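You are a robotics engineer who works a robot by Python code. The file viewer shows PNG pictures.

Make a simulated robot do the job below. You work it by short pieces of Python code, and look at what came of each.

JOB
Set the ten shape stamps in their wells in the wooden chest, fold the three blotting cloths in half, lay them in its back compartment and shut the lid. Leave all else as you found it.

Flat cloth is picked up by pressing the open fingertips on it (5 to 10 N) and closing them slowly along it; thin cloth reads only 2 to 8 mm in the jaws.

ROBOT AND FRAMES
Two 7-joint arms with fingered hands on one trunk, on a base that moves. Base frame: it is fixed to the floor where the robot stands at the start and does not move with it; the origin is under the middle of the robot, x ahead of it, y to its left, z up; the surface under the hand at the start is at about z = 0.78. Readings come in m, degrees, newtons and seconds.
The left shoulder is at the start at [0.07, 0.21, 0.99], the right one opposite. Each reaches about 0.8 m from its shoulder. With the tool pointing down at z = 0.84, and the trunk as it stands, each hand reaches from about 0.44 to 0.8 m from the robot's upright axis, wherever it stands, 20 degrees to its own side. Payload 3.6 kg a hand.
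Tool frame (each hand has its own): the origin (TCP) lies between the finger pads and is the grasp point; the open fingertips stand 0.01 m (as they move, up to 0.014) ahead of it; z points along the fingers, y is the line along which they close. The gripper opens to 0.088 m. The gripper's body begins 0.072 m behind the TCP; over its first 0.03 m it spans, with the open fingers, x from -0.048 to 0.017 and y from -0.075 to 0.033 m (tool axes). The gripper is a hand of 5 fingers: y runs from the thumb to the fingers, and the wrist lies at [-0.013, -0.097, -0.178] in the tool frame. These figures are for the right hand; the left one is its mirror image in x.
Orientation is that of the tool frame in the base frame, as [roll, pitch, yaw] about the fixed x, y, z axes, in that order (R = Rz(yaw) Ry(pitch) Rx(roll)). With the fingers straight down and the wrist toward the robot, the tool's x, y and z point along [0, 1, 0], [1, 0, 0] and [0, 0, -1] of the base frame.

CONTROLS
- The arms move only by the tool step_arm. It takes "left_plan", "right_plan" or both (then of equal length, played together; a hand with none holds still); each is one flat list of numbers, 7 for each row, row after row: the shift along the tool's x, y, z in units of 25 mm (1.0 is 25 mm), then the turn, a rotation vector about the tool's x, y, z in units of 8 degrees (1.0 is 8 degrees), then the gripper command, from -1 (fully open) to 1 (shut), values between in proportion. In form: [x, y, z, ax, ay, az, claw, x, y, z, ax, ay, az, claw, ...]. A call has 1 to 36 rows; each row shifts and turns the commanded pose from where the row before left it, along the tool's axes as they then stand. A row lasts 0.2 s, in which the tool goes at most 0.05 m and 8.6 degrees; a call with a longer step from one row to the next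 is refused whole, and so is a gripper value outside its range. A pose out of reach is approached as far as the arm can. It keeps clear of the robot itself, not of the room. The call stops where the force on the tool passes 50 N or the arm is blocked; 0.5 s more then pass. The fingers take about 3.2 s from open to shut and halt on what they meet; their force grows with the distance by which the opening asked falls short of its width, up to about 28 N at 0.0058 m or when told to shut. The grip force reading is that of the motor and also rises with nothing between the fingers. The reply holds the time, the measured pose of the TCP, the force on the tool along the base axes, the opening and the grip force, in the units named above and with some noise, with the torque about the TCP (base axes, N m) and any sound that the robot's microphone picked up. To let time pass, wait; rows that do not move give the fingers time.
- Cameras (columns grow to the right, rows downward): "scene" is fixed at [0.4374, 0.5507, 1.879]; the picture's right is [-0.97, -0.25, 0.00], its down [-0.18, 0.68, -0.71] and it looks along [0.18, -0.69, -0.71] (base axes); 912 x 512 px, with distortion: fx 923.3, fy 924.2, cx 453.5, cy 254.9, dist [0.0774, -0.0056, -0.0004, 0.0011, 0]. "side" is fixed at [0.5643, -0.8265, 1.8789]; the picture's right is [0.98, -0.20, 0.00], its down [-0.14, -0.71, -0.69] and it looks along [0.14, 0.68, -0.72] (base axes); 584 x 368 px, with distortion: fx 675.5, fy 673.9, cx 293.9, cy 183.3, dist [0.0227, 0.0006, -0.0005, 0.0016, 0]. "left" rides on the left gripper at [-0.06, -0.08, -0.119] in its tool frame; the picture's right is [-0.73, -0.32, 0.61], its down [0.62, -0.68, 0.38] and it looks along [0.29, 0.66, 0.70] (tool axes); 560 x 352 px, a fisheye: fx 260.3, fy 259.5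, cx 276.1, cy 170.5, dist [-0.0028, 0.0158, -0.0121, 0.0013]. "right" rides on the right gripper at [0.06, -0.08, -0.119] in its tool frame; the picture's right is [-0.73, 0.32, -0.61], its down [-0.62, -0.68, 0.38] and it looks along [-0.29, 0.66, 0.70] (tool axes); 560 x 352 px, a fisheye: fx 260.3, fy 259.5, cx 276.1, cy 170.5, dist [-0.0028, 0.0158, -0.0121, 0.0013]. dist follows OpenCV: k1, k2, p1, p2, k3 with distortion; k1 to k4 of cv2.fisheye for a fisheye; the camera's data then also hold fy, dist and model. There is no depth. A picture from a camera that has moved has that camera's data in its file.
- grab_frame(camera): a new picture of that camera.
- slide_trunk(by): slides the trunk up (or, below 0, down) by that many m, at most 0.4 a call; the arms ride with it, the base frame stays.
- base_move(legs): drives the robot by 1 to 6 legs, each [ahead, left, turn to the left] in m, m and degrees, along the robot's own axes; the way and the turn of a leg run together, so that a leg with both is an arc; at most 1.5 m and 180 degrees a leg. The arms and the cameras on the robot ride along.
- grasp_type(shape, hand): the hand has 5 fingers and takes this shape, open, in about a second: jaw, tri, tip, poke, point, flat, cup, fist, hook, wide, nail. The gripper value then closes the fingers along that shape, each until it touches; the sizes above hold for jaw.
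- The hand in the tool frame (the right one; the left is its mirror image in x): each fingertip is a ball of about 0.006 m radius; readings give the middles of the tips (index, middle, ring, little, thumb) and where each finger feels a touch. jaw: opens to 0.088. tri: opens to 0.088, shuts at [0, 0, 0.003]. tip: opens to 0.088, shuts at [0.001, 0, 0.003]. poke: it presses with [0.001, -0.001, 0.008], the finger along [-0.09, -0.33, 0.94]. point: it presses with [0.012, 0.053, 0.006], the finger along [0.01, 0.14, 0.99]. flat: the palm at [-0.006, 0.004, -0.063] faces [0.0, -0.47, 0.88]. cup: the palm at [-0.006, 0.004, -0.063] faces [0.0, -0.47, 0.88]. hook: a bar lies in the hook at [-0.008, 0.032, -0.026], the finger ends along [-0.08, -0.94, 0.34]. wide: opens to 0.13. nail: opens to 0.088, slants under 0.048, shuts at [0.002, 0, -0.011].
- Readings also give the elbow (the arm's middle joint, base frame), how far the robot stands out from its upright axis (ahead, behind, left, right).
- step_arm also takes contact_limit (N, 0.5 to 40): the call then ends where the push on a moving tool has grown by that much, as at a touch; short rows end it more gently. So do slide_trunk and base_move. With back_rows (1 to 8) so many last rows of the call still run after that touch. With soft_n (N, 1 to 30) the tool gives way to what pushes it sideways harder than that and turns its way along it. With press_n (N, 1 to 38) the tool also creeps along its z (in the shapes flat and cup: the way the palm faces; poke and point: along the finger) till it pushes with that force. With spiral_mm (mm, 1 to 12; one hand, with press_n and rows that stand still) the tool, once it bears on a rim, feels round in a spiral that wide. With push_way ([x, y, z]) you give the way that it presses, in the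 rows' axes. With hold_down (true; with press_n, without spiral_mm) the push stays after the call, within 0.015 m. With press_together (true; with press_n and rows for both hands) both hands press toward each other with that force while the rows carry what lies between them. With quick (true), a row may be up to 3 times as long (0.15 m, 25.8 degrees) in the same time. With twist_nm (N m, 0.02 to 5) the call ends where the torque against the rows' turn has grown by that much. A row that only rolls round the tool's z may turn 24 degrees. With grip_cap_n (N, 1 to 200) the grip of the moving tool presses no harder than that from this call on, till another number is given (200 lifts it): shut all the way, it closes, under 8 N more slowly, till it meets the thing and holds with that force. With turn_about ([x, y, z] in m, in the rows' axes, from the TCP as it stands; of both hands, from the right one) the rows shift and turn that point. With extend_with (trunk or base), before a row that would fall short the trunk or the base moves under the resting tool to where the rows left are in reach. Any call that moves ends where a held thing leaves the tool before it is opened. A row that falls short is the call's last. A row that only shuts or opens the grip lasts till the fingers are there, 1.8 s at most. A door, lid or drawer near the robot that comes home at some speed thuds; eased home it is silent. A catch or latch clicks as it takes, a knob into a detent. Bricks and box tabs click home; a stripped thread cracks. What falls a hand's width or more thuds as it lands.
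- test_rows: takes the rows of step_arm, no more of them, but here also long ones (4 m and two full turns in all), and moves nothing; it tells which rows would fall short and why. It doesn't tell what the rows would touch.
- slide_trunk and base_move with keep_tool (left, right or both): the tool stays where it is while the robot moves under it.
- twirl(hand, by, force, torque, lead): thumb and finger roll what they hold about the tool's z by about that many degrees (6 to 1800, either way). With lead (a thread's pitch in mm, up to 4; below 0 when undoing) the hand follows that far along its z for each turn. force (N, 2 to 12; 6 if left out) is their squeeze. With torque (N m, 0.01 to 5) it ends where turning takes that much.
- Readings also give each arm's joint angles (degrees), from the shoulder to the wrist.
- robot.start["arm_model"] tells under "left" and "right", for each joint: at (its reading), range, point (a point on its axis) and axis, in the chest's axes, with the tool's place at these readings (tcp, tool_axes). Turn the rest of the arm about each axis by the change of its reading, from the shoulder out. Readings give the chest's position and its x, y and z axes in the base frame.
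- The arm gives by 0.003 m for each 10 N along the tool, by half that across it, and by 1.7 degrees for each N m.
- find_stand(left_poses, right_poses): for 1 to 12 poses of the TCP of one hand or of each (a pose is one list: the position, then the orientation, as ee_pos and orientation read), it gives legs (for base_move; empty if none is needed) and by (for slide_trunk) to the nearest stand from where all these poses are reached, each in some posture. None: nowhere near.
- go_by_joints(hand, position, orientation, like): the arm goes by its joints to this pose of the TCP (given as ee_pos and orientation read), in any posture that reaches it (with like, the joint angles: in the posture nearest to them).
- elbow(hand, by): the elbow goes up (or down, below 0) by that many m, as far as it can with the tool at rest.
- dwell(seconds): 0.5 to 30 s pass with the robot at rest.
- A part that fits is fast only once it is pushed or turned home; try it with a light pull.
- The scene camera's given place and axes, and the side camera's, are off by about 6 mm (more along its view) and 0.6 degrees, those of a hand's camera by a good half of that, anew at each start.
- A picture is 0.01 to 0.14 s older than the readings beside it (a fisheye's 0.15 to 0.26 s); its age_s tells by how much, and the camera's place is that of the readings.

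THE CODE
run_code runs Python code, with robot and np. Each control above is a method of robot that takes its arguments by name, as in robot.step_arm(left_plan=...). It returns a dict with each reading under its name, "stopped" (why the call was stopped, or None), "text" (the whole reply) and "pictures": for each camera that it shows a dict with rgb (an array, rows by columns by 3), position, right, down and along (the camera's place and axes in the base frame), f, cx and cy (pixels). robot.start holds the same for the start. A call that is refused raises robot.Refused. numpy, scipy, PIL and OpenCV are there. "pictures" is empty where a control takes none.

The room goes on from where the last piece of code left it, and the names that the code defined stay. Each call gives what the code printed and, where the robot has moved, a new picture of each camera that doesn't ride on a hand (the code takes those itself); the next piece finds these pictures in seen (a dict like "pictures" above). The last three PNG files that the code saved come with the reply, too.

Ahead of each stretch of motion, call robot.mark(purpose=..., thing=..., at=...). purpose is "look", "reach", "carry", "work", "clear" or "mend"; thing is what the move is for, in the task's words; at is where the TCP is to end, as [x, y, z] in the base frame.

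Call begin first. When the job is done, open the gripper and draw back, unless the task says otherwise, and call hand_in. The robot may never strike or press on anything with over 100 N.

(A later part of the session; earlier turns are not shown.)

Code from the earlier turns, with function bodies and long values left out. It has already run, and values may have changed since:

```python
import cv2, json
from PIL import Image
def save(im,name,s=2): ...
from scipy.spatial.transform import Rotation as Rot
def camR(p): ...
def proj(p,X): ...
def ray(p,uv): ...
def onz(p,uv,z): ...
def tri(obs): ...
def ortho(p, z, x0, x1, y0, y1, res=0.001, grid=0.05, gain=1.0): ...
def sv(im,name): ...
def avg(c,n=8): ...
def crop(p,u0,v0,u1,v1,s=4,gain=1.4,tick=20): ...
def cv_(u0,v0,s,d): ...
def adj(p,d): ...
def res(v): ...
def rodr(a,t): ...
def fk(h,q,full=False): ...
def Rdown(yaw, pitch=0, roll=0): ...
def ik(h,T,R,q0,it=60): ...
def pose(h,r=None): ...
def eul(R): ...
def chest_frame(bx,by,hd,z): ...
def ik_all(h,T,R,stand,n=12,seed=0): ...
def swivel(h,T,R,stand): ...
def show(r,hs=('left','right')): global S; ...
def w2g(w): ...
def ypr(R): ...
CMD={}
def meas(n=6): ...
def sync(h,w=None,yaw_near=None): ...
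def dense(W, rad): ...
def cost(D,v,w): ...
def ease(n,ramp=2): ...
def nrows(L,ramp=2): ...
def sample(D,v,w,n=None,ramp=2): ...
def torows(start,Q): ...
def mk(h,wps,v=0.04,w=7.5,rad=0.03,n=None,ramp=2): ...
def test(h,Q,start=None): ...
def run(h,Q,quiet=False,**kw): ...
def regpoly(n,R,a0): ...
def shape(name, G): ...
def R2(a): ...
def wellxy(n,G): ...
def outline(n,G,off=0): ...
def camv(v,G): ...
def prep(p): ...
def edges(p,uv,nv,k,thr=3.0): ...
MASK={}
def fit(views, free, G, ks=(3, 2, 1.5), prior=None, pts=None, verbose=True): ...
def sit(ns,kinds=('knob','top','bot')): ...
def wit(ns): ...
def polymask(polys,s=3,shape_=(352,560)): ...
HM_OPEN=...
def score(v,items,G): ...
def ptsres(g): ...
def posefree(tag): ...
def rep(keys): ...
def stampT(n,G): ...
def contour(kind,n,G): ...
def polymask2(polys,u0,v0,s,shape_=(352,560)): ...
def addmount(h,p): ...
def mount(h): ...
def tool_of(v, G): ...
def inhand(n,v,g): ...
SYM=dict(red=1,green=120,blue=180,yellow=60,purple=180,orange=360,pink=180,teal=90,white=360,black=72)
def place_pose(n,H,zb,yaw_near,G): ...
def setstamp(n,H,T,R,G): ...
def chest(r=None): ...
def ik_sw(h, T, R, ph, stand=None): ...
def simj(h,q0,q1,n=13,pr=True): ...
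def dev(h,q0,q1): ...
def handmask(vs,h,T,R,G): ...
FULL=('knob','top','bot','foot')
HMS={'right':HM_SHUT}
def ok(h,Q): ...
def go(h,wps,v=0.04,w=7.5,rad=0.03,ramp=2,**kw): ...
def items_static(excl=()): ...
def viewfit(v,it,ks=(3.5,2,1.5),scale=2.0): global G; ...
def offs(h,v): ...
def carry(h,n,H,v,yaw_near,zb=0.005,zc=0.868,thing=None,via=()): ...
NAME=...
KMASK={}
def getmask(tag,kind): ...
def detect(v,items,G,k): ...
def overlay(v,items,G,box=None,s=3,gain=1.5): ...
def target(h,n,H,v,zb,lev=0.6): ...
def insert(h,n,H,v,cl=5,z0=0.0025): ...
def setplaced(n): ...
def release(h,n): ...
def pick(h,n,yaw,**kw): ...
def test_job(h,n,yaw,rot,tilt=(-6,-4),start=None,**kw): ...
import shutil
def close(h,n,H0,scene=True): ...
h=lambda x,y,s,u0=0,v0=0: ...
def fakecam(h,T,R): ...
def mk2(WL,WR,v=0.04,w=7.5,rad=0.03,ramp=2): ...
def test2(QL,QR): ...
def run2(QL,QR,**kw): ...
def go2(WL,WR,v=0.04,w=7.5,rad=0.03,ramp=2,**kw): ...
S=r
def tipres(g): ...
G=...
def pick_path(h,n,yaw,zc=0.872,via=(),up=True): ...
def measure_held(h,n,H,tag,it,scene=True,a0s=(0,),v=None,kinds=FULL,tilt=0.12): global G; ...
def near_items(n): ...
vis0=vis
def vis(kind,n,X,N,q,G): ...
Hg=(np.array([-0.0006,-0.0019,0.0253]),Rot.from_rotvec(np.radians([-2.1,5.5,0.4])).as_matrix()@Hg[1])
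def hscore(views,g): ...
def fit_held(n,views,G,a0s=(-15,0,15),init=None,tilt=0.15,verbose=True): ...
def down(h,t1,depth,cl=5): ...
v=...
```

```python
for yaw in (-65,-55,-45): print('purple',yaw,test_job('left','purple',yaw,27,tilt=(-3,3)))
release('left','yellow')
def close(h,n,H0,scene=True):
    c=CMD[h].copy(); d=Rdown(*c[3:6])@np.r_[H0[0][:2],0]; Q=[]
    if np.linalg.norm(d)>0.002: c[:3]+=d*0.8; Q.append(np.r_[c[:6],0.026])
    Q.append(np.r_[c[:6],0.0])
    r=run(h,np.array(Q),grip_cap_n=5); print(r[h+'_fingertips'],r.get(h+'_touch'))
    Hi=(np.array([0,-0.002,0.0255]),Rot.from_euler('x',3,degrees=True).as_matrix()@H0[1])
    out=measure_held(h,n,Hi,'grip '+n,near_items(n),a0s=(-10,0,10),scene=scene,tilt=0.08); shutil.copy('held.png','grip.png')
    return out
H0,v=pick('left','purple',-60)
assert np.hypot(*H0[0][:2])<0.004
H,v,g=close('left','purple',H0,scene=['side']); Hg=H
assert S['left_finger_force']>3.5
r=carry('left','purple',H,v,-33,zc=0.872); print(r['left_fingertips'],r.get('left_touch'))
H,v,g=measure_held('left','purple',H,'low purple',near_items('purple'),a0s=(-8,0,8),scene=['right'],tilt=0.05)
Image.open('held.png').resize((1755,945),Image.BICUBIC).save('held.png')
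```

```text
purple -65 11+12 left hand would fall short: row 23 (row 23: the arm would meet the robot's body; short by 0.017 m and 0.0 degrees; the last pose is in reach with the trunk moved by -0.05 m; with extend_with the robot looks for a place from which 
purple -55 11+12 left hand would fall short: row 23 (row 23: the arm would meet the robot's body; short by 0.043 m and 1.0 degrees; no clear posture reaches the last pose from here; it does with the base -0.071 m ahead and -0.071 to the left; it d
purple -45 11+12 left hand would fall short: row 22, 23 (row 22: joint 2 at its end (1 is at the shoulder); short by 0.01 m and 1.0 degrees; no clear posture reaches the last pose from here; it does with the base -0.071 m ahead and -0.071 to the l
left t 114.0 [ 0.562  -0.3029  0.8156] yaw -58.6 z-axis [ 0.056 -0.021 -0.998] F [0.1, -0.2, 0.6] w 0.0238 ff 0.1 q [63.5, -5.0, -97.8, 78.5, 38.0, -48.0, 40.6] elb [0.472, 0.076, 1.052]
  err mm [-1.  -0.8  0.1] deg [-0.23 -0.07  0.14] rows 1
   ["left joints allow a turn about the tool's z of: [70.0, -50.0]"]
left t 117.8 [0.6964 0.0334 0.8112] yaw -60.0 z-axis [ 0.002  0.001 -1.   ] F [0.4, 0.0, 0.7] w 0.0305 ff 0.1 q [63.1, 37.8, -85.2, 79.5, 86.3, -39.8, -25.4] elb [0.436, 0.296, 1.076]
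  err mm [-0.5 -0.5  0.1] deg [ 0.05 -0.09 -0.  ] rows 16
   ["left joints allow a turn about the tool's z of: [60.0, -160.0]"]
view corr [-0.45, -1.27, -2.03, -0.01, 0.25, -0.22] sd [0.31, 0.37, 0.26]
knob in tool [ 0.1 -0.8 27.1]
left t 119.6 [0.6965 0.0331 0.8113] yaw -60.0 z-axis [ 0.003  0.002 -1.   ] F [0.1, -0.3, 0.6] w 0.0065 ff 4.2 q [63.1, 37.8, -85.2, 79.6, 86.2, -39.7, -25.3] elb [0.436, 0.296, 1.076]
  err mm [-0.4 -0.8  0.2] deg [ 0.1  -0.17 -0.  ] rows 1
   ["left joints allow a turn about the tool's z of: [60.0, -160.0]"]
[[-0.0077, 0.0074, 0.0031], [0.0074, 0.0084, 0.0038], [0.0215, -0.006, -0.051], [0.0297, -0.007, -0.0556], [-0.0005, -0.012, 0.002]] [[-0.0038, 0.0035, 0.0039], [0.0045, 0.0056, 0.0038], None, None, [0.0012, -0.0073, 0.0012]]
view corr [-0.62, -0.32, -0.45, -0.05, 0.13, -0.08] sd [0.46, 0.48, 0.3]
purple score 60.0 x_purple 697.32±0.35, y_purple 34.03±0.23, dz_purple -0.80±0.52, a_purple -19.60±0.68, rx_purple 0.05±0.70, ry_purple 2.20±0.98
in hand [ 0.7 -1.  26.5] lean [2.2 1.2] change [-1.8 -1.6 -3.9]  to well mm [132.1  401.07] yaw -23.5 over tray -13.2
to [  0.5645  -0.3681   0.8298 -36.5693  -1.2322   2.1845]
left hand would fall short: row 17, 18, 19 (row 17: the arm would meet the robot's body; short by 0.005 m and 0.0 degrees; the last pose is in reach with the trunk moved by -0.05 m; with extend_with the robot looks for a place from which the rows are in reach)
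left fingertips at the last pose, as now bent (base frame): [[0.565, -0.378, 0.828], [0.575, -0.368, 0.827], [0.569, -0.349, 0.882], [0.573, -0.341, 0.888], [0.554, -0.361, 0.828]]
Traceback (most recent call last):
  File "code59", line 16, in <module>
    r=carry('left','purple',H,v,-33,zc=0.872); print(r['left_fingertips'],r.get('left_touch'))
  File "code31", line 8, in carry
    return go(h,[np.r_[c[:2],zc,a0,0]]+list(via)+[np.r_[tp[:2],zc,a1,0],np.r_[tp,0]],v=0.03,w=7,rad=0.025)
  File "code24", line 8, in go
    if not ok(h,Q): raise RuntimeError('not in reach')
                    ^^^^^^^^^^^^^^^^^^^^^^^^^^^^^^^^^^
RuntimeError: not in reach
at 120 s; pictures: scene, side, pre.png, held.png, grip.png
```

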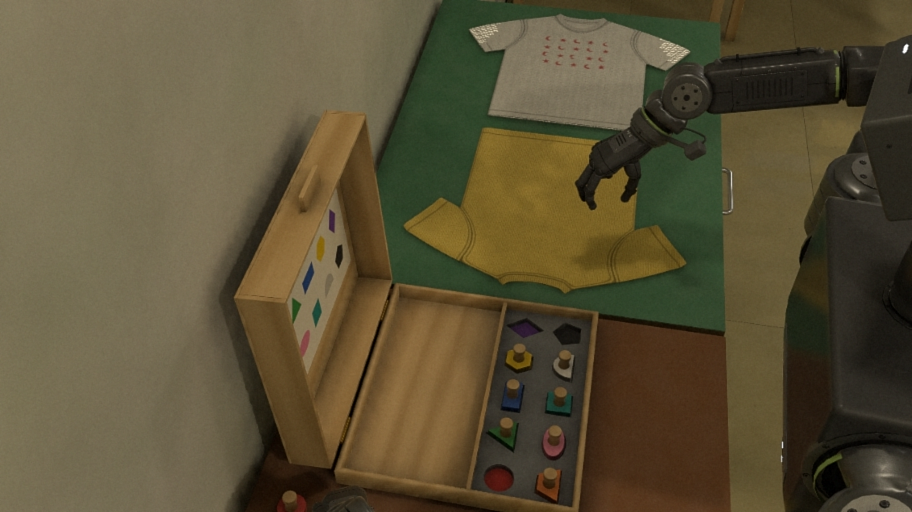

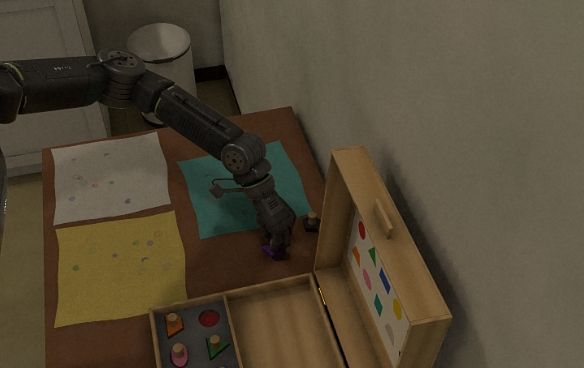

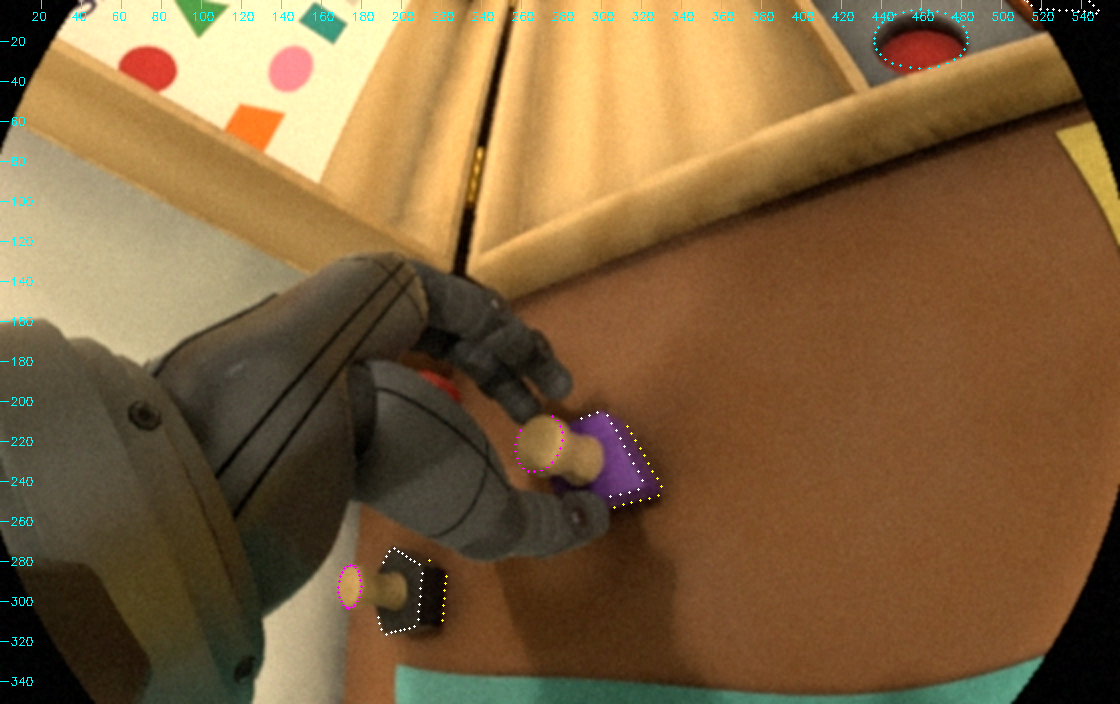

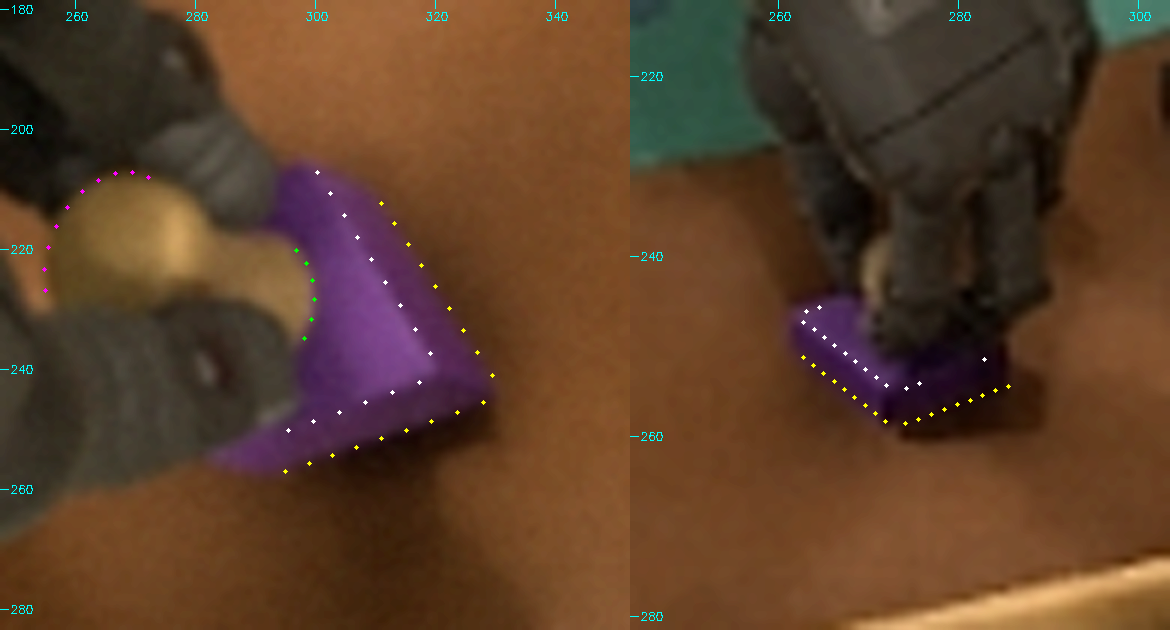

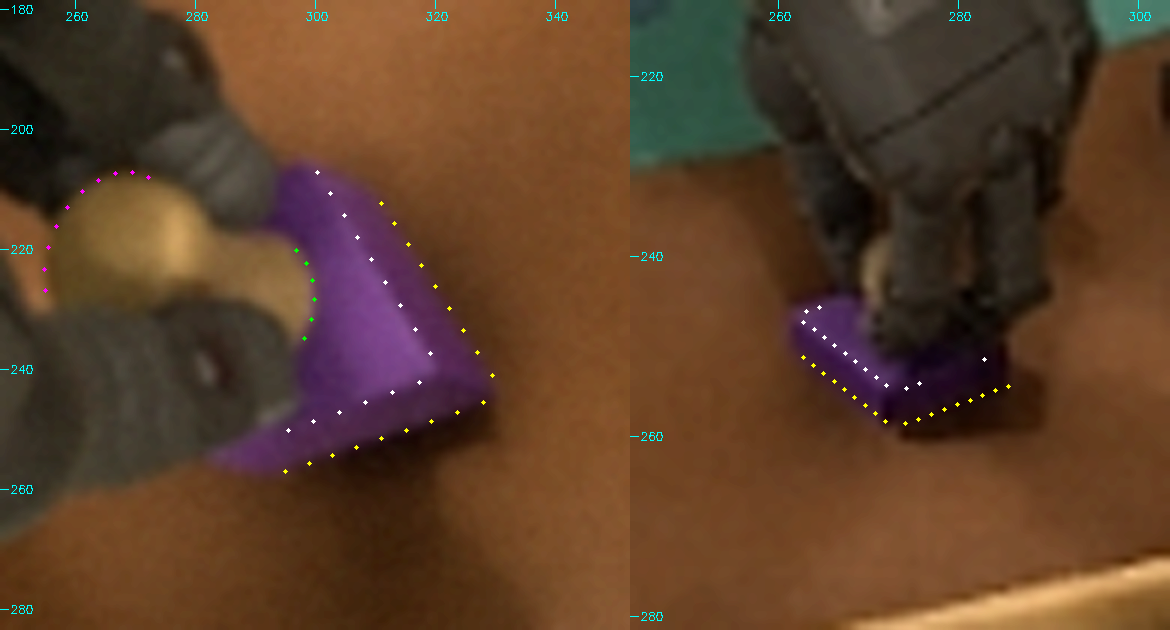

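```python
c=CMD['left']
robot.mark(purpose='carry',thing=NAME['purple'],at=[0.5645,-0.368,0.818])
r=go('left',[np.r_[c[:2],0.877,c[3]+3,0,0,0],[0.60,-0.19,0.877,-25,0,1,0]],v=0.03,w=7,rad=0.025)
r=robot.base_move(legs=[[0,0,-15]],keep_tool='right'); show(r); print(r['robot x, y, heading'],r['chest position'])
sync('left',0.0); sync('right')
tp=place_pose('purple',H,G['ztray']+0.005,-36,G); print(tp)
r=go('left',[np.r_[tp[:2],0.872,tp[3:],0],np.r_[tp,0]],v=0.03,w=7,rad=0.025); print(r['left_fingertips'],r.get('left_touch'))
H,v,g=measure_held('left','purple',H,'low purple',near_items('purple'),a0s=(-8,0,8),scene=['right'],tilt=0.05)
Image.open('held.png').resize((1755,945),Image.BICUBIC).save('held.png')
```

```text
left t 122.9 [ 0.5997 -0.1903  0.8779] yaw -25.3 z-axis [ 0.007  0.018 -1.   ] F [0.3, -0.2, 0.0] w 0.0065 ff 5.4 q [67.8, 9.3, -91.4, 98.6, 32.9, -74.6, 69.5] elb [0.487, 0.152, 1.076]
  err mm [-0.3 -0.3  0.9] deg [ 0.13  0.05 -0.3 ] rows 13
   ["left joints allow a turn about the tool's z of: [120.0, -70.0]"]
left t 125.8 [ 0.5537 -0.3097  0.878 ] yaw -40.6 z-axis [ 0.011  0.016 -1.   ] F [0.2, -0.2, 0.2] w 0.007 ff 4.9 q [67.8, 9.3, -91.4, 98.8, 32.8, -74.7, 69.5] elb [0.535, 0.05, 1.076]
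right t 125.8 [ 0.4779 -0.542   0.9281] yaw 24.8 z-axis [-0.001  0.002 -1.   ] F [0.0, -0.1, 0.4] w 0.0402 ff 0.0 q [90.2, 86.1, -105.9, 109.7, 99.3, -40.1, -24.1] elb [0.111, -0.607, 1.185]
[0.1325, -0.0789, -15.1] [0.1345, -0.0821, 1.1923]
[  0.5646  -0.3687   0.8304 -36.5693  -1.2322   2.1845]
left t 127.5 [ 0.5648 -0.3688  0.8307] yaw -36.7 z-axis [ 0.038  0.015 -0.999] F [-0.4, -0.3, 0.7] w 0.007 ff 5.4 q [64.9, -3.6, -95.2, 77.7, 28.6, -68.3, 72.3] elb [0.507, -0.014, 1.062]
  err mm [ 0.2 -0.1  0.3] deg [-0.13  0.14 -0.13] rows 6
   ["left joints allow a turn about the tool's z of: [100.0, -40.0]"]
[[-0.0076, 0.0052, 0.003], [0.0074, 0.0091, 0.0035], [0.0204, -0.0042, -0.0539], [0.0307, -0.0046, -0.0579], [-0.0005, -0.012, 0.002]] [[-0.0039, 0.0038, 0.002], [0.0064, 0.0066, 0.0029], None, None, [0.0007, -0.0068, 0.0013]]
view corr [-0.76, 0.92, -1.02, 0.25, 0.14, 0.17] sd [0.42, 0.38, 0.33]
view corr [-0.6, -0.28, -0.3, -0.02, 0.17, -0.03] sd [0.57, 0.5, 0.61]
purple score 56.7 x_purple 564.43±0.35, y_purple -364.75±0.21, dz_purple 18.80±0.53, a_purple 3.62±0.74, rx_purple 0.99±0.57, ry_purple 1.60±1.08
in hand [ 0.8 -1.7 26.2] lean [2.2 3.1] change [ 1.8 -0.1  0.6]  to well mm [-0.79  2.3 ] yaw -0.2 over tray 6.5
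at 128 s; pictures: scene, side, held.png
```

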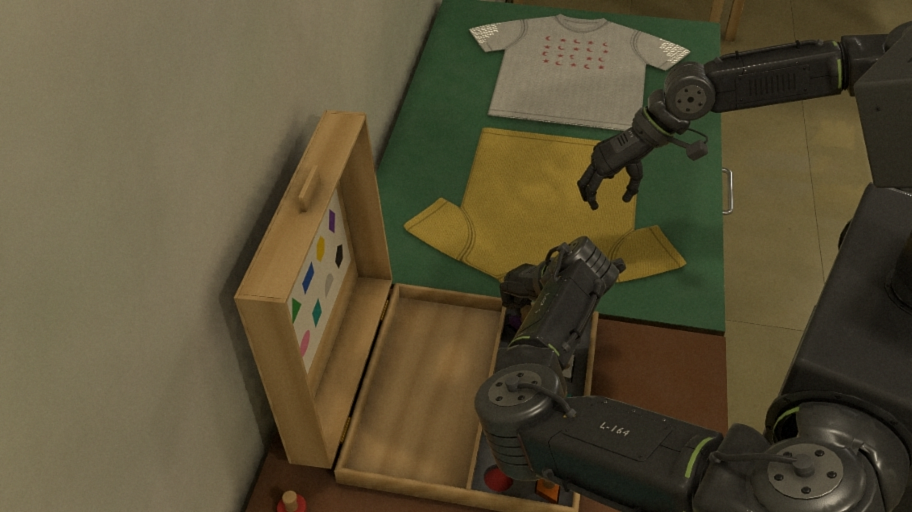

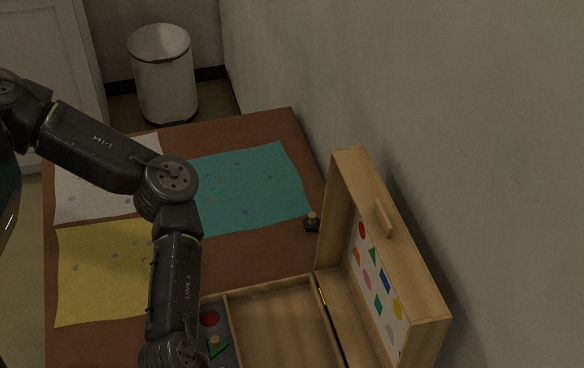

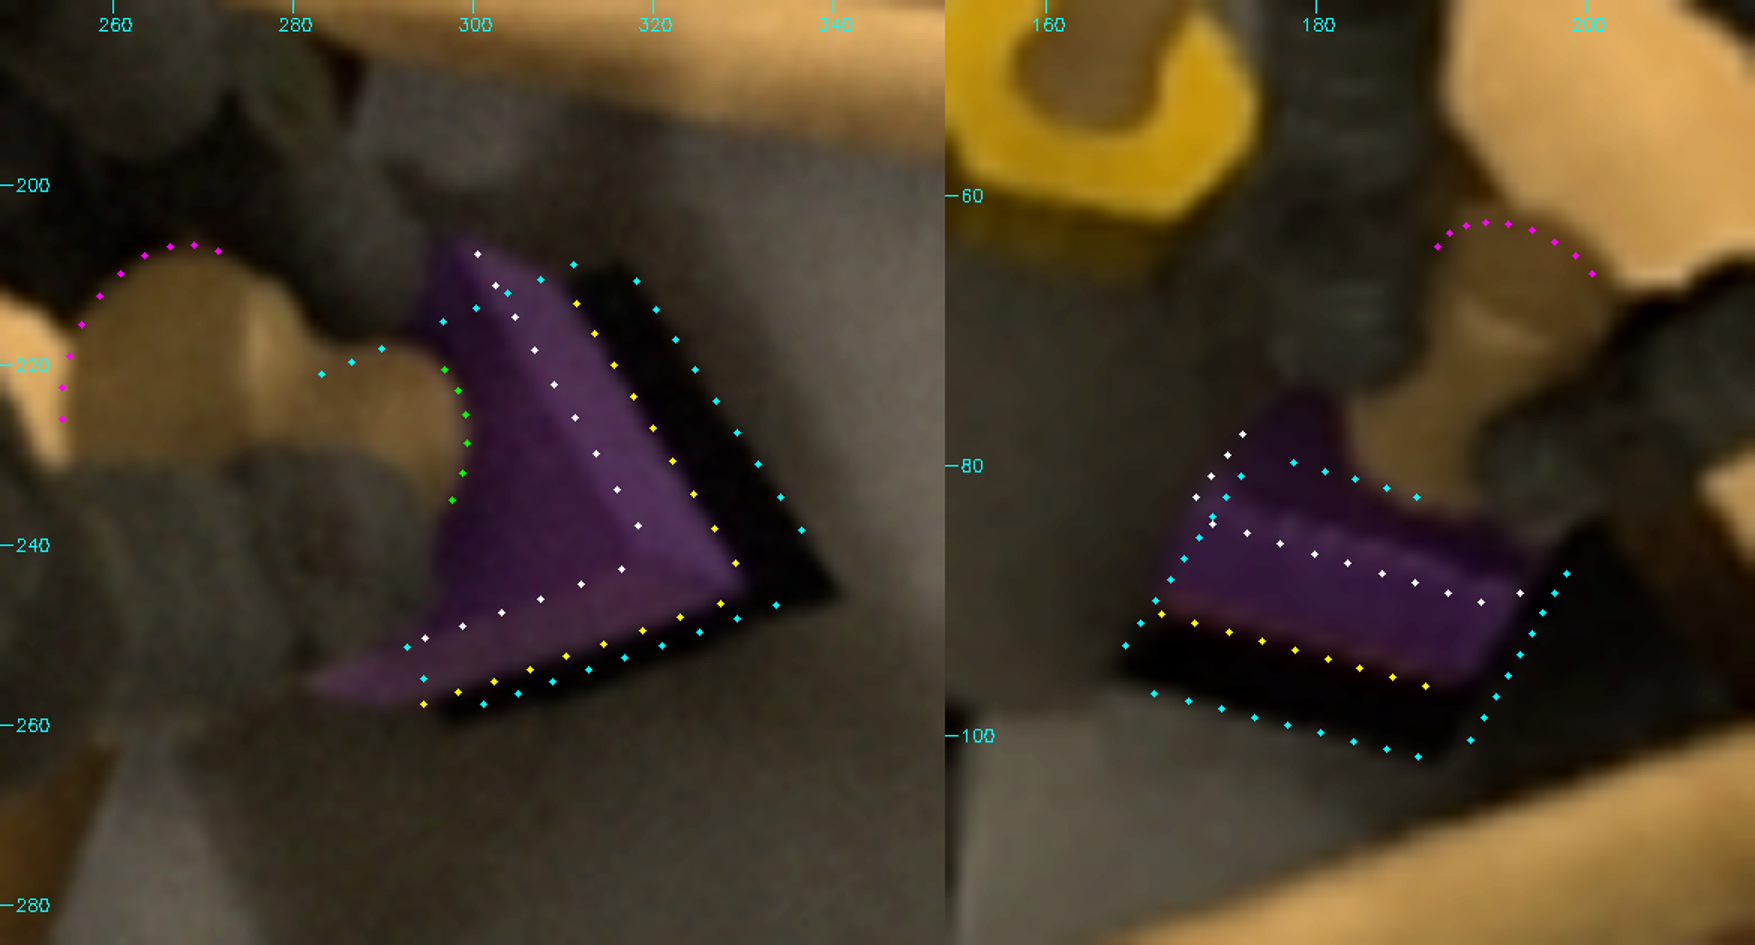

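```python
r=down('left',CMD['left']+[0.0007,-0.002,0,0,0,0,0],0.0063+0.0068)
H,v,g=measure_held('left','purple',H,'in purple',near_items('purple'),kinds=('knob','top','foot'),scene=['right'],tilt=0.05)
for yaw,rot in [(-10,-70),(-20,-70),(0,-70),(-40,1),(-50,1)]: print('black',yaw,rot,test_job('left','black',yaw,rot,tilt=(-3,3),via=[[0.64,-0.02,0.885,yaw,0,0,0.034]]))
```

```text
left t 128.9 [ 0.5655 -0.3706  0.8173] yaw -36.7 z-axis [ 0.039  0.014 -0.999] F [0.1, -0.4, 0.1] w 0.007 ff 5.3 q [61.3, -4.2, -92.8, 75.4, 25.4, -67.7, 69.9] elb [0.498, -0.015, 1.046]
  err mm [ 0.2  0.1 -0. ] deg [-0.19  0.06 -0.13] rows 5
   ["left joints allow a turn about the tool's z of: [100.0, -40.0]"]
view corr [-0.78, 0.53, -1.33, 0.23, 0.15, 0.18] sd [0.39, 0.35, 0.29]
view corr [-0.57, -0.26, -0.29, 0.0, 0.17, 0.0] sd [0.6, 0.54, 0.64]
purple score 35.4 x_purple 564.87±0.67, y_purple -367.44±0.55, dz_purple 6.45±0.60, a_purple 3.49±1.10, rx_purple -0.92±1.22, ry_purple 1.32±1.79
in hand [ 0.2 -1.5 25.6] lean [3.6 1.8] change [-1.3 -1.4 -0. ]  to well mm [-0.36 -0.4 ] yaw -0.4 over tray -5.9
black -10 -70 14+14 every row is in reach
black -20 -70 14+14 every row is in reach
black 0 -70 14+14 every row is in reach
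black -40 1 14+14 every row is in reach
black -50 1 14+14 every row is in reach
at 129 s; pictures: scene, side, held.png
```

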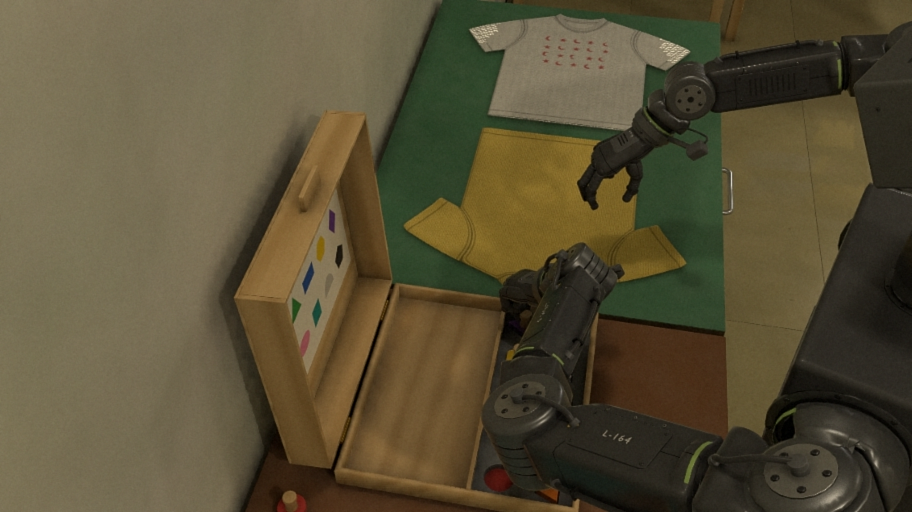

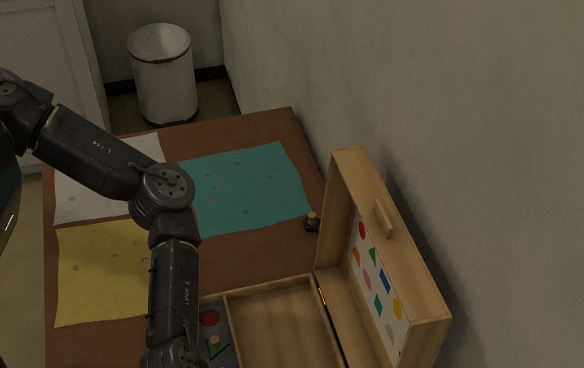

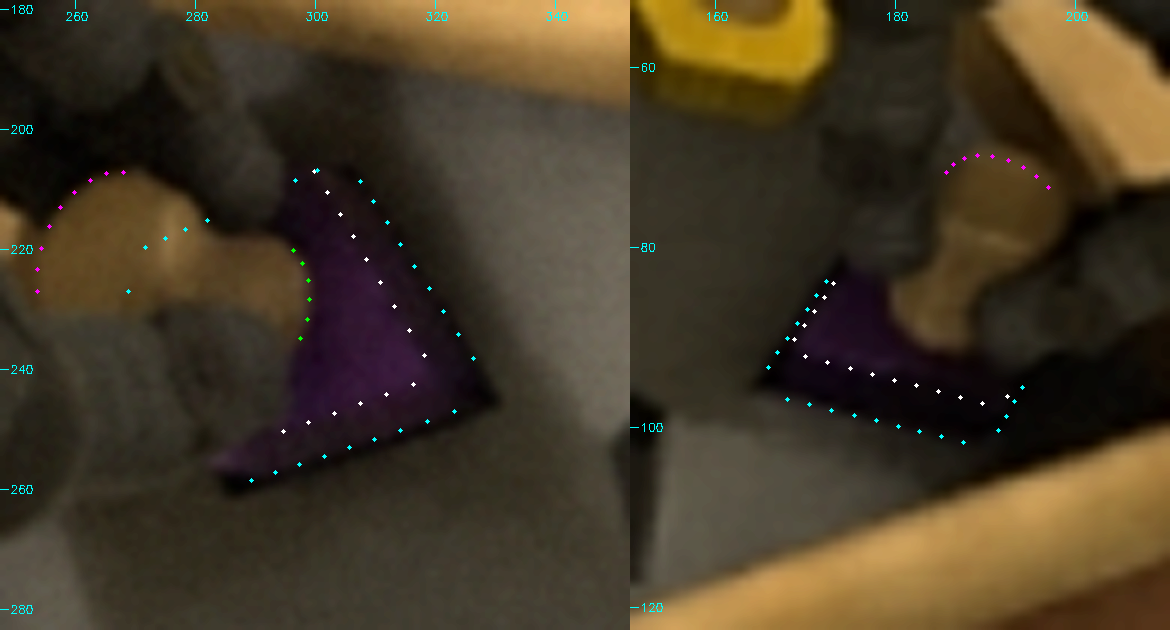

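```python
release('left','purple')
H0,v=pick('left','black',-45,via=[[0.665,0.04,0.88,-43,0,0,0.034]])
assert np.hypot(*H0[0][:2])<0.004
H,v,g=close('left','black',H0,scene=['side']); Hg=H
sv(overlay(v,sit(['black'],FULL),g,(245,175,350,280),9,4),'grip.png')
```

```text
left t 130.7 [ 0.5655 -0.3706  0.8173] yaw -36.7 z-axis [ 0.039  0.014 -0.999] F [0.0, -0.2, 0.5] w 0.0267 ff 0.1 q [61.3, -4.2, -92.8, 75.4, 25.4, -67.7, 69.9] elb [0.498, -0.015, 1.046]
  err mm [ 0.2  0.1 -0. ] deg [-0.19  0.06 -0.13] rows 1
   ["left joints allow a turn about the tool's z of: [100.0, -40.0]"]
left t 136.4 [0.7879 0.0894 0.8108] yaw -45.2 z-axis [-0.002 -0.002 -1.   ] F [-0.2, 0.4, 0.2] w 0.0321 ff 0.1 q [67.2, 56.1, -93.3, 72.3, 99.2, -29.4, -22.8] elb [0.491, 0.288, 1.115]
  err mm [-0.2  0.1 -0.3] deg [-0.14  0.14 -0.2 ] rows 21
   ["left joints allow a turn about the tool's z of: [50.0, 0.0]"]
view corr [-0.12, -0.99, -0.83, -0.12, -0.01, 0.09] sd [0.39, 0.42, 0.39]
knob in tool [ 0.7 -0.7 25.3]
left t 138.6 [0.7877 0.0892 0.8109] yaw -45.2 z-axis [-0.002 -0.002 -1.   ] F [0.1, 0.0, 0.1] w 0.0084 ff 3.6 q [67.2, 56.1, -93.3, 72.4, 99.2, -29.4, -22.7] elb [0.491, 0.288, 1.115]
  err mm [-0.4 -0.1 -0.2] deg [-0.14  0.14 -0.2 ] rows 1
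   ["left joints allow a turn about the tool's z of: [50.0, 0.0]"]
[[-0.0076, 0.0064, 0.0032], [0.007, 0.0095, 0.0044], [0.0217, -0.006, -0.0503], [0.0308, -0.0059, -0.0558], [0.0005, -0.0123, 0.0021]] [[-0.0029, 0.0041, 0.0027], [0.0054, 0.0059, 0.0039], None, None, [-0.0004, -0.0071, 0.0012]]
view corr [0.31, -1.61, -0.04, -0.17, -0.07, -0.01] sd [0.45, 0.46, 0.6]
black score 59.1 x_black 787.11±0.38, y_black 89.63±0.23, dz_black 0.94±0.58, a_black 9.21±0.90, rx_black -0.07±0.63, ry_black -0.79±0.97
in hand [ 1.6 -2.1 23.9] lean [-0.8 -0.5] change [-3.7  0.6 -5.9]  to well mm [287.2  460.97] yaw 5.4 over tray -11.4
at 139 s; pictures: scene, side, pre.png, held.png, grip.png
```

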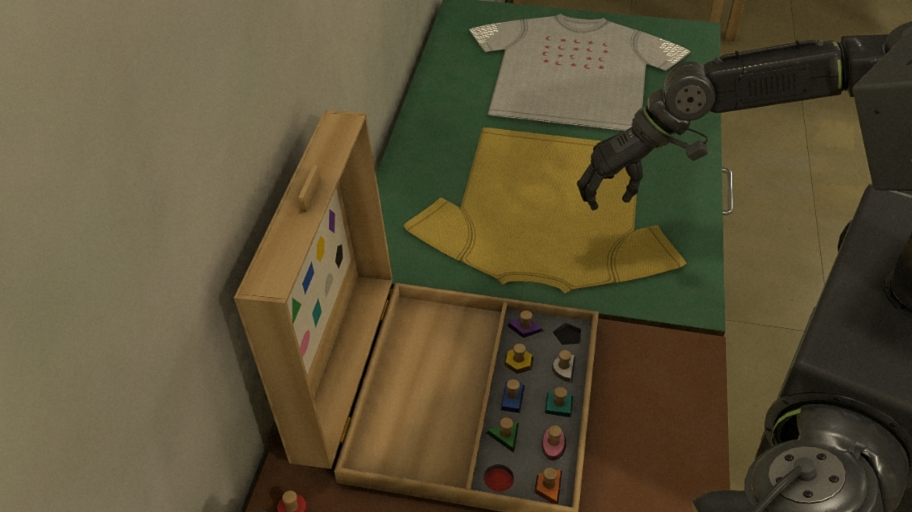

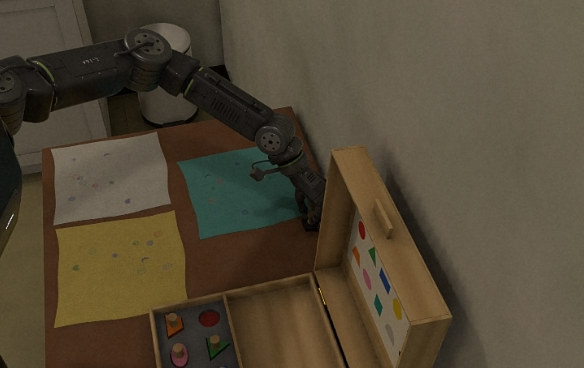

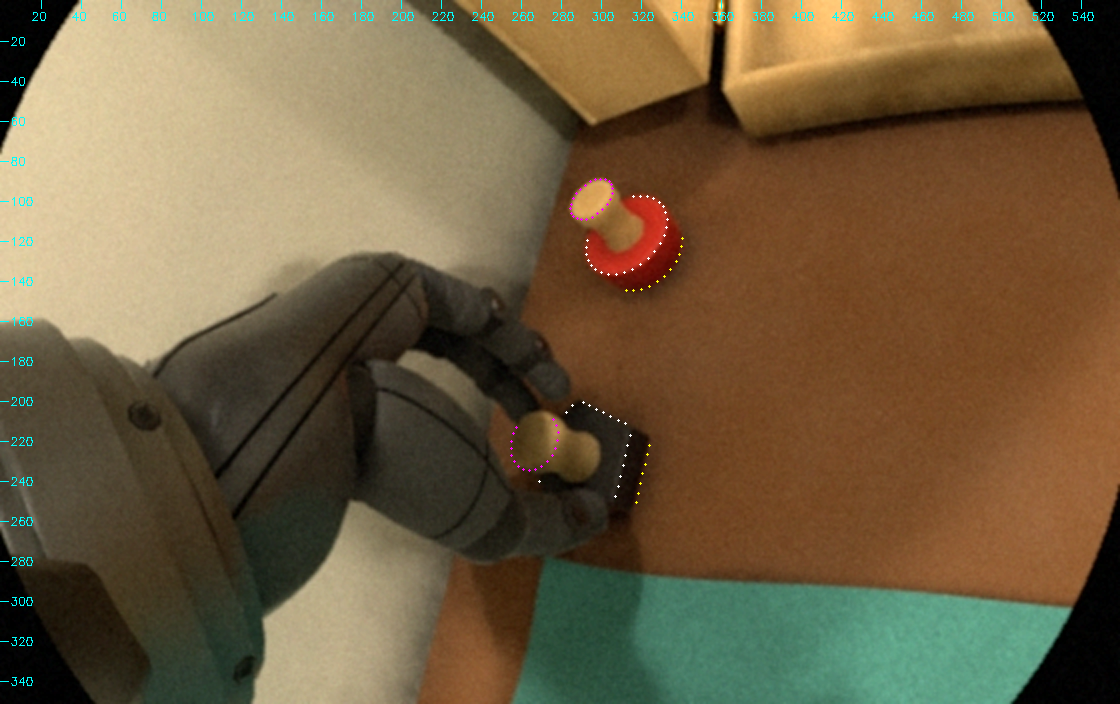

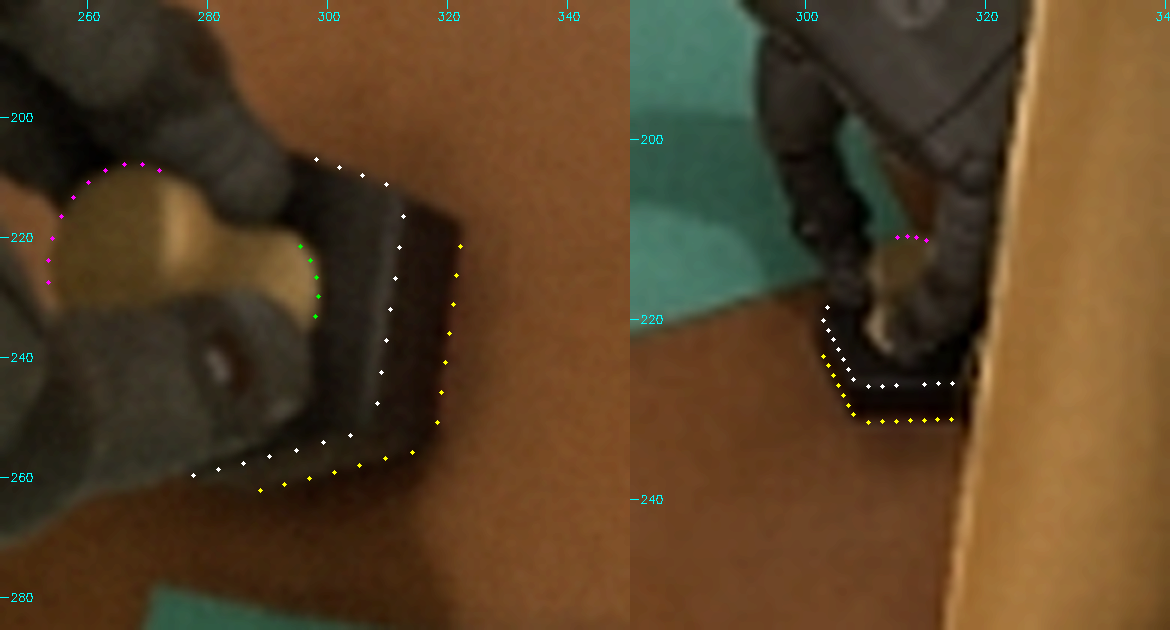

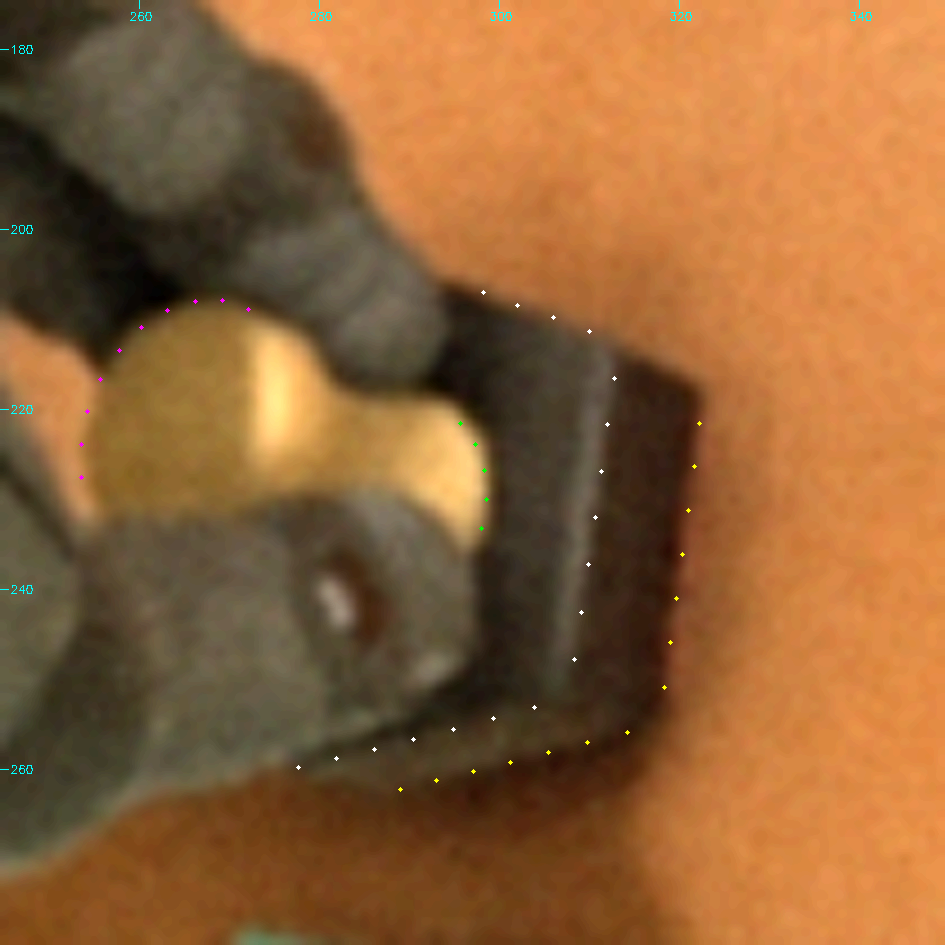

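```python
vg=v
H=(np.array([0.001,-0.002,0.025]),H[1])
r=carry('left','black',H,v,-50,zc=0.874,via=[[0.655,0.04,0.878,-46,0,0,0]]); print(r['left_fingertips'],r.get('left_touch'))
H,v,g=measure_held('left','black',H,'low black',near_items('black'),a0s=(-8,0,8),scene=['right'],tilt=0.04)
vr=('right',avg('right',16),'rightlow black')
sv(np.hstack([overlay(v,sit(['black'],FULL)+wit(['black']),g,(245,175,350,280),8,5),overlay(vr,sit(['black'])+wit(['black']),g,(105,60,175,130),12,5)]),'held.png')
```

```text
to [  0.5011  -0.3724   0.8288 -50.6732   0.5207  -0.8111]
left t 145.0 [ 0.5003 -0.3722  0.8291] yaw -50.6 z-axis [-0.014 -0.002 -1.   ] F [-0.2, 0.3, 0.6] w 0.0059 ff 3.6 q [61.4, -1.4, -94.0, 87.1, 29.4, -65.9, 63.7] elb [0.504, -0.001, 1.044]
  err mm [-0.8  0.2  0.3] deg [-0.02 -0.16  0.07] rows 25
   ["left joints allow a turn about the tool's z of: [100.0, -50.0]"]
[[-0.0067, 0.0057, 0.0032], [0.007, 0.0095, 0.0044], [0.0208, -0.0035, -0.0517], [0.0307, -0.0047, -0.0571], [0.0005, -0.0123, 0.0021]] [[-0.0027, 0.0039, 0.0015], [0.0064, 0.0067, 0.0039], None, None, [0.0009, -0.0064, 0.0022]]
view corr [-0.99, 1.13, 0.22, 0.15, -0.07, 0.04] sd [0.4, 0.44, 0.42]
view corr [-0.47, 0.29, -0.53, 0.04, 0.18, -0.13] sd [0.58, 0.57, 0.61]
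black score 59.3 x_black 499.56±0.35, y_black -368.50±0.21, dz_black 16.85±0.40, a_black 3.80±0.88, rx_black -0.11±0.64, ry_black 4.75±0.91
in hand [ 0.6 -2.6 25.5] lean [3.  2.4] change [ 2.9 -3.8  0.2]  to well mm [-0.34  2.84] yaw -0.1 over tray 4.5
at 145 s; pictures: scene, side, held.png
```

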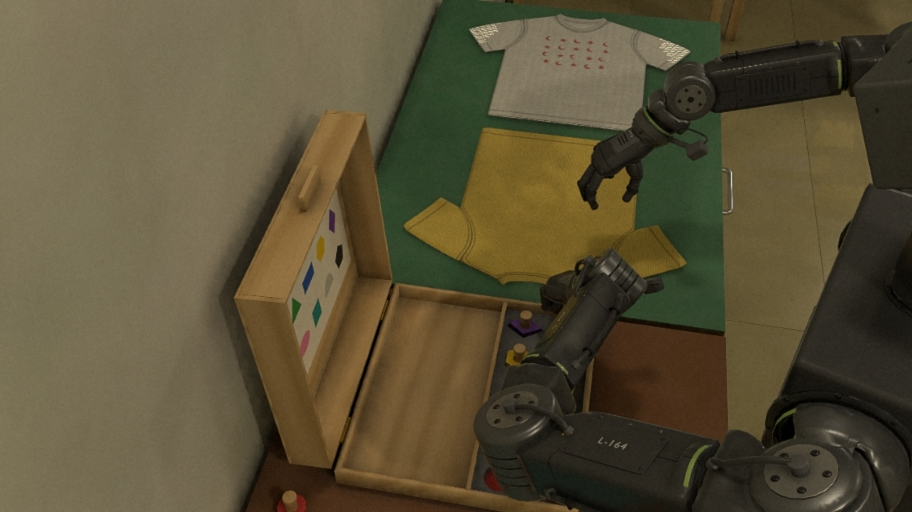

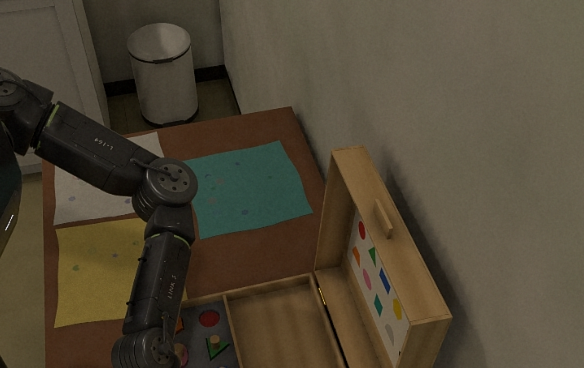

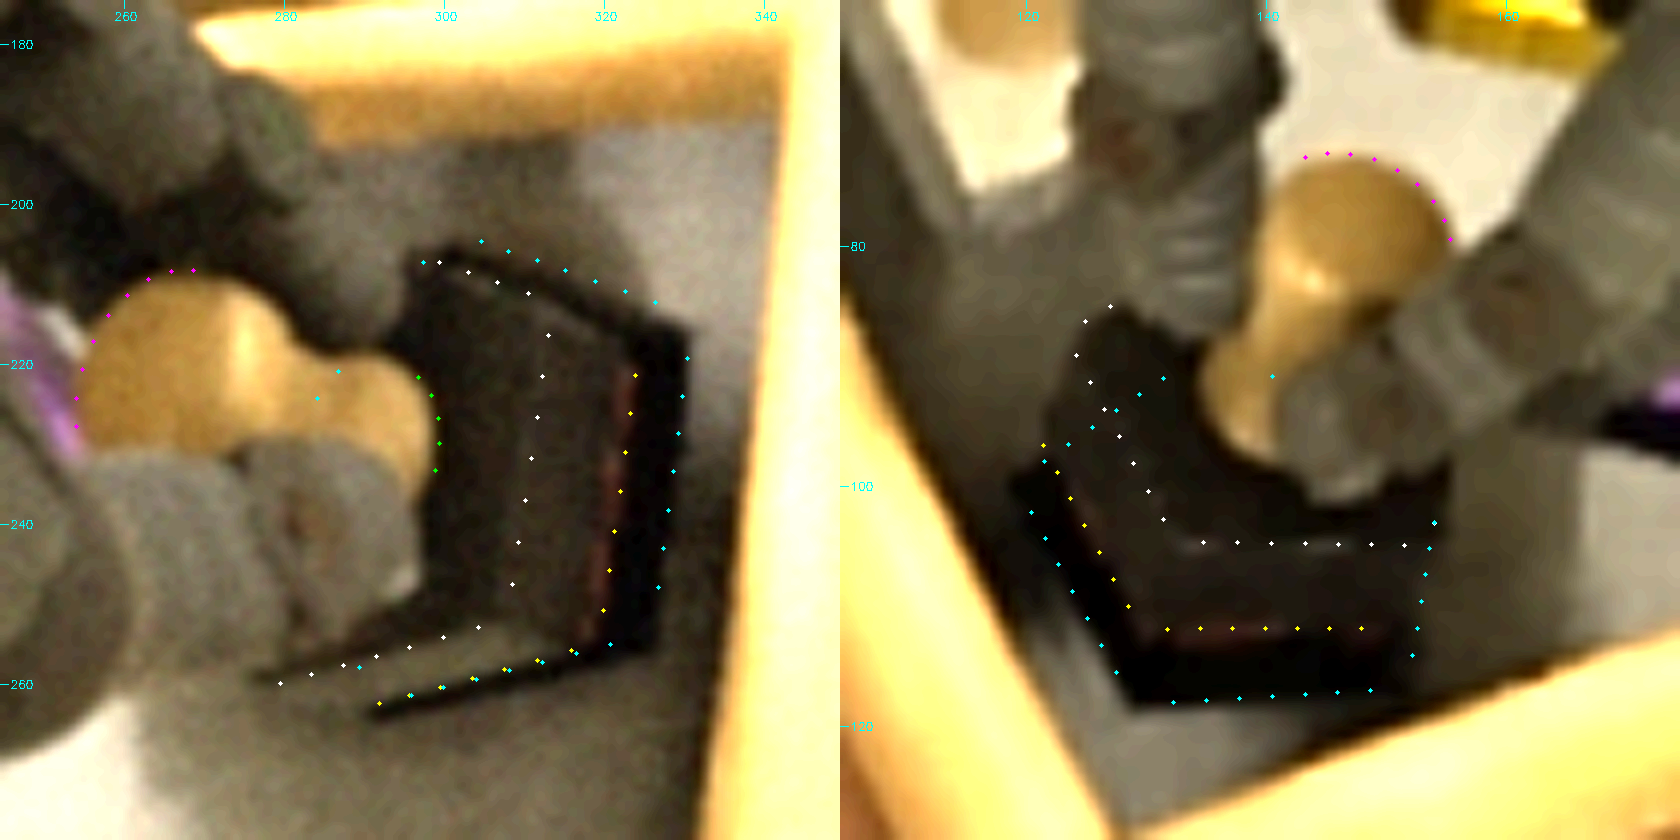

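```python
def stampmask(vv,n,g,grow=2):
    q=camv(vv,g); pts=np.vstack([proj(q,contour(k,n,g)[0]) for k in('top','bot','knob')]); m=np.zeros(vv[1]['rgb'].shape[:2],np.uint8)
    cv2.fillConvexPoly(m,cv2.convexHull(pts.round().astype(np.int32)),1)
    return cv2.dilate(m,np.ones((2*grow+1,2*grow+1),np.uint8))>0
def refine_with_well(h,n,H,v,g,vr):
    global G
    for vv,base in((v,HMS[h]),(vr,HM_OPEN|handmask(vr,h,*tool_of(v,G),G))):
        MASK[vv[2]]=base|stampmask(vv,n,g,1); k=KMASK.pop(vv[2],None)
        viewfit(vv,wit([n])*3+near_items(n),ks=(3,2,1.5),scale=2.5)
        MASK[vv[2]]=base
        if k is not None: KMASK[vv[2]]=k
    T,R=tool_of(v,G)
    g=fit_held(n,[(v,sit([n],FULL)),(vr,sit([n]))],G,a0s=(0,),init=setstamp(n,H,T,R,G),tilt=0.04)
    print('to well mm',((stampT(n,g)[0][:2]-wellxy(n,g))*1000).round(2),'yaw %.1f'%((np.degrees(g['a_'+n]-g['tyaw'])+SYM[n]/2)%SYM[n]-SYM[n]/2),'over tray %.1f'%((stampT(n,g)[0][2]-g['ztray'])*1000))
    return inhand(n,v,g),g
H,g=refine_with_well('left','black',Hg,v,g,vr)
sv(np.hstack([overlay(v,sit(['black'],FULL)+wit(['black']),g,(245,175,350,280),8,5),overlay(vr,sit(['black'])+wit(['black']),g,(105,60,175,130),12,5)]),'held.png')
```

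```text
view corr [-1.93, 0.26, -0.49, 0.17, -0.23, 0.36] sd [0.44, 0.46, 0.33]
view corr [-0.61, -0.11, -0.05, 0.04, 0.21, -0.12] sd [0.64, 0.61, 0.68]
black score 60.2 x_black 499.29±0.35, y_black -368.97±0.24, dz_black 17.86±0.41, a_black 3.98±0.87, rx_black 0.13±0.79, ry_black 4.58±0.94
to well mm [-0.61  2.37] yaw 0.1 over tray 5.5
at 145 s; pictures: held.png
```

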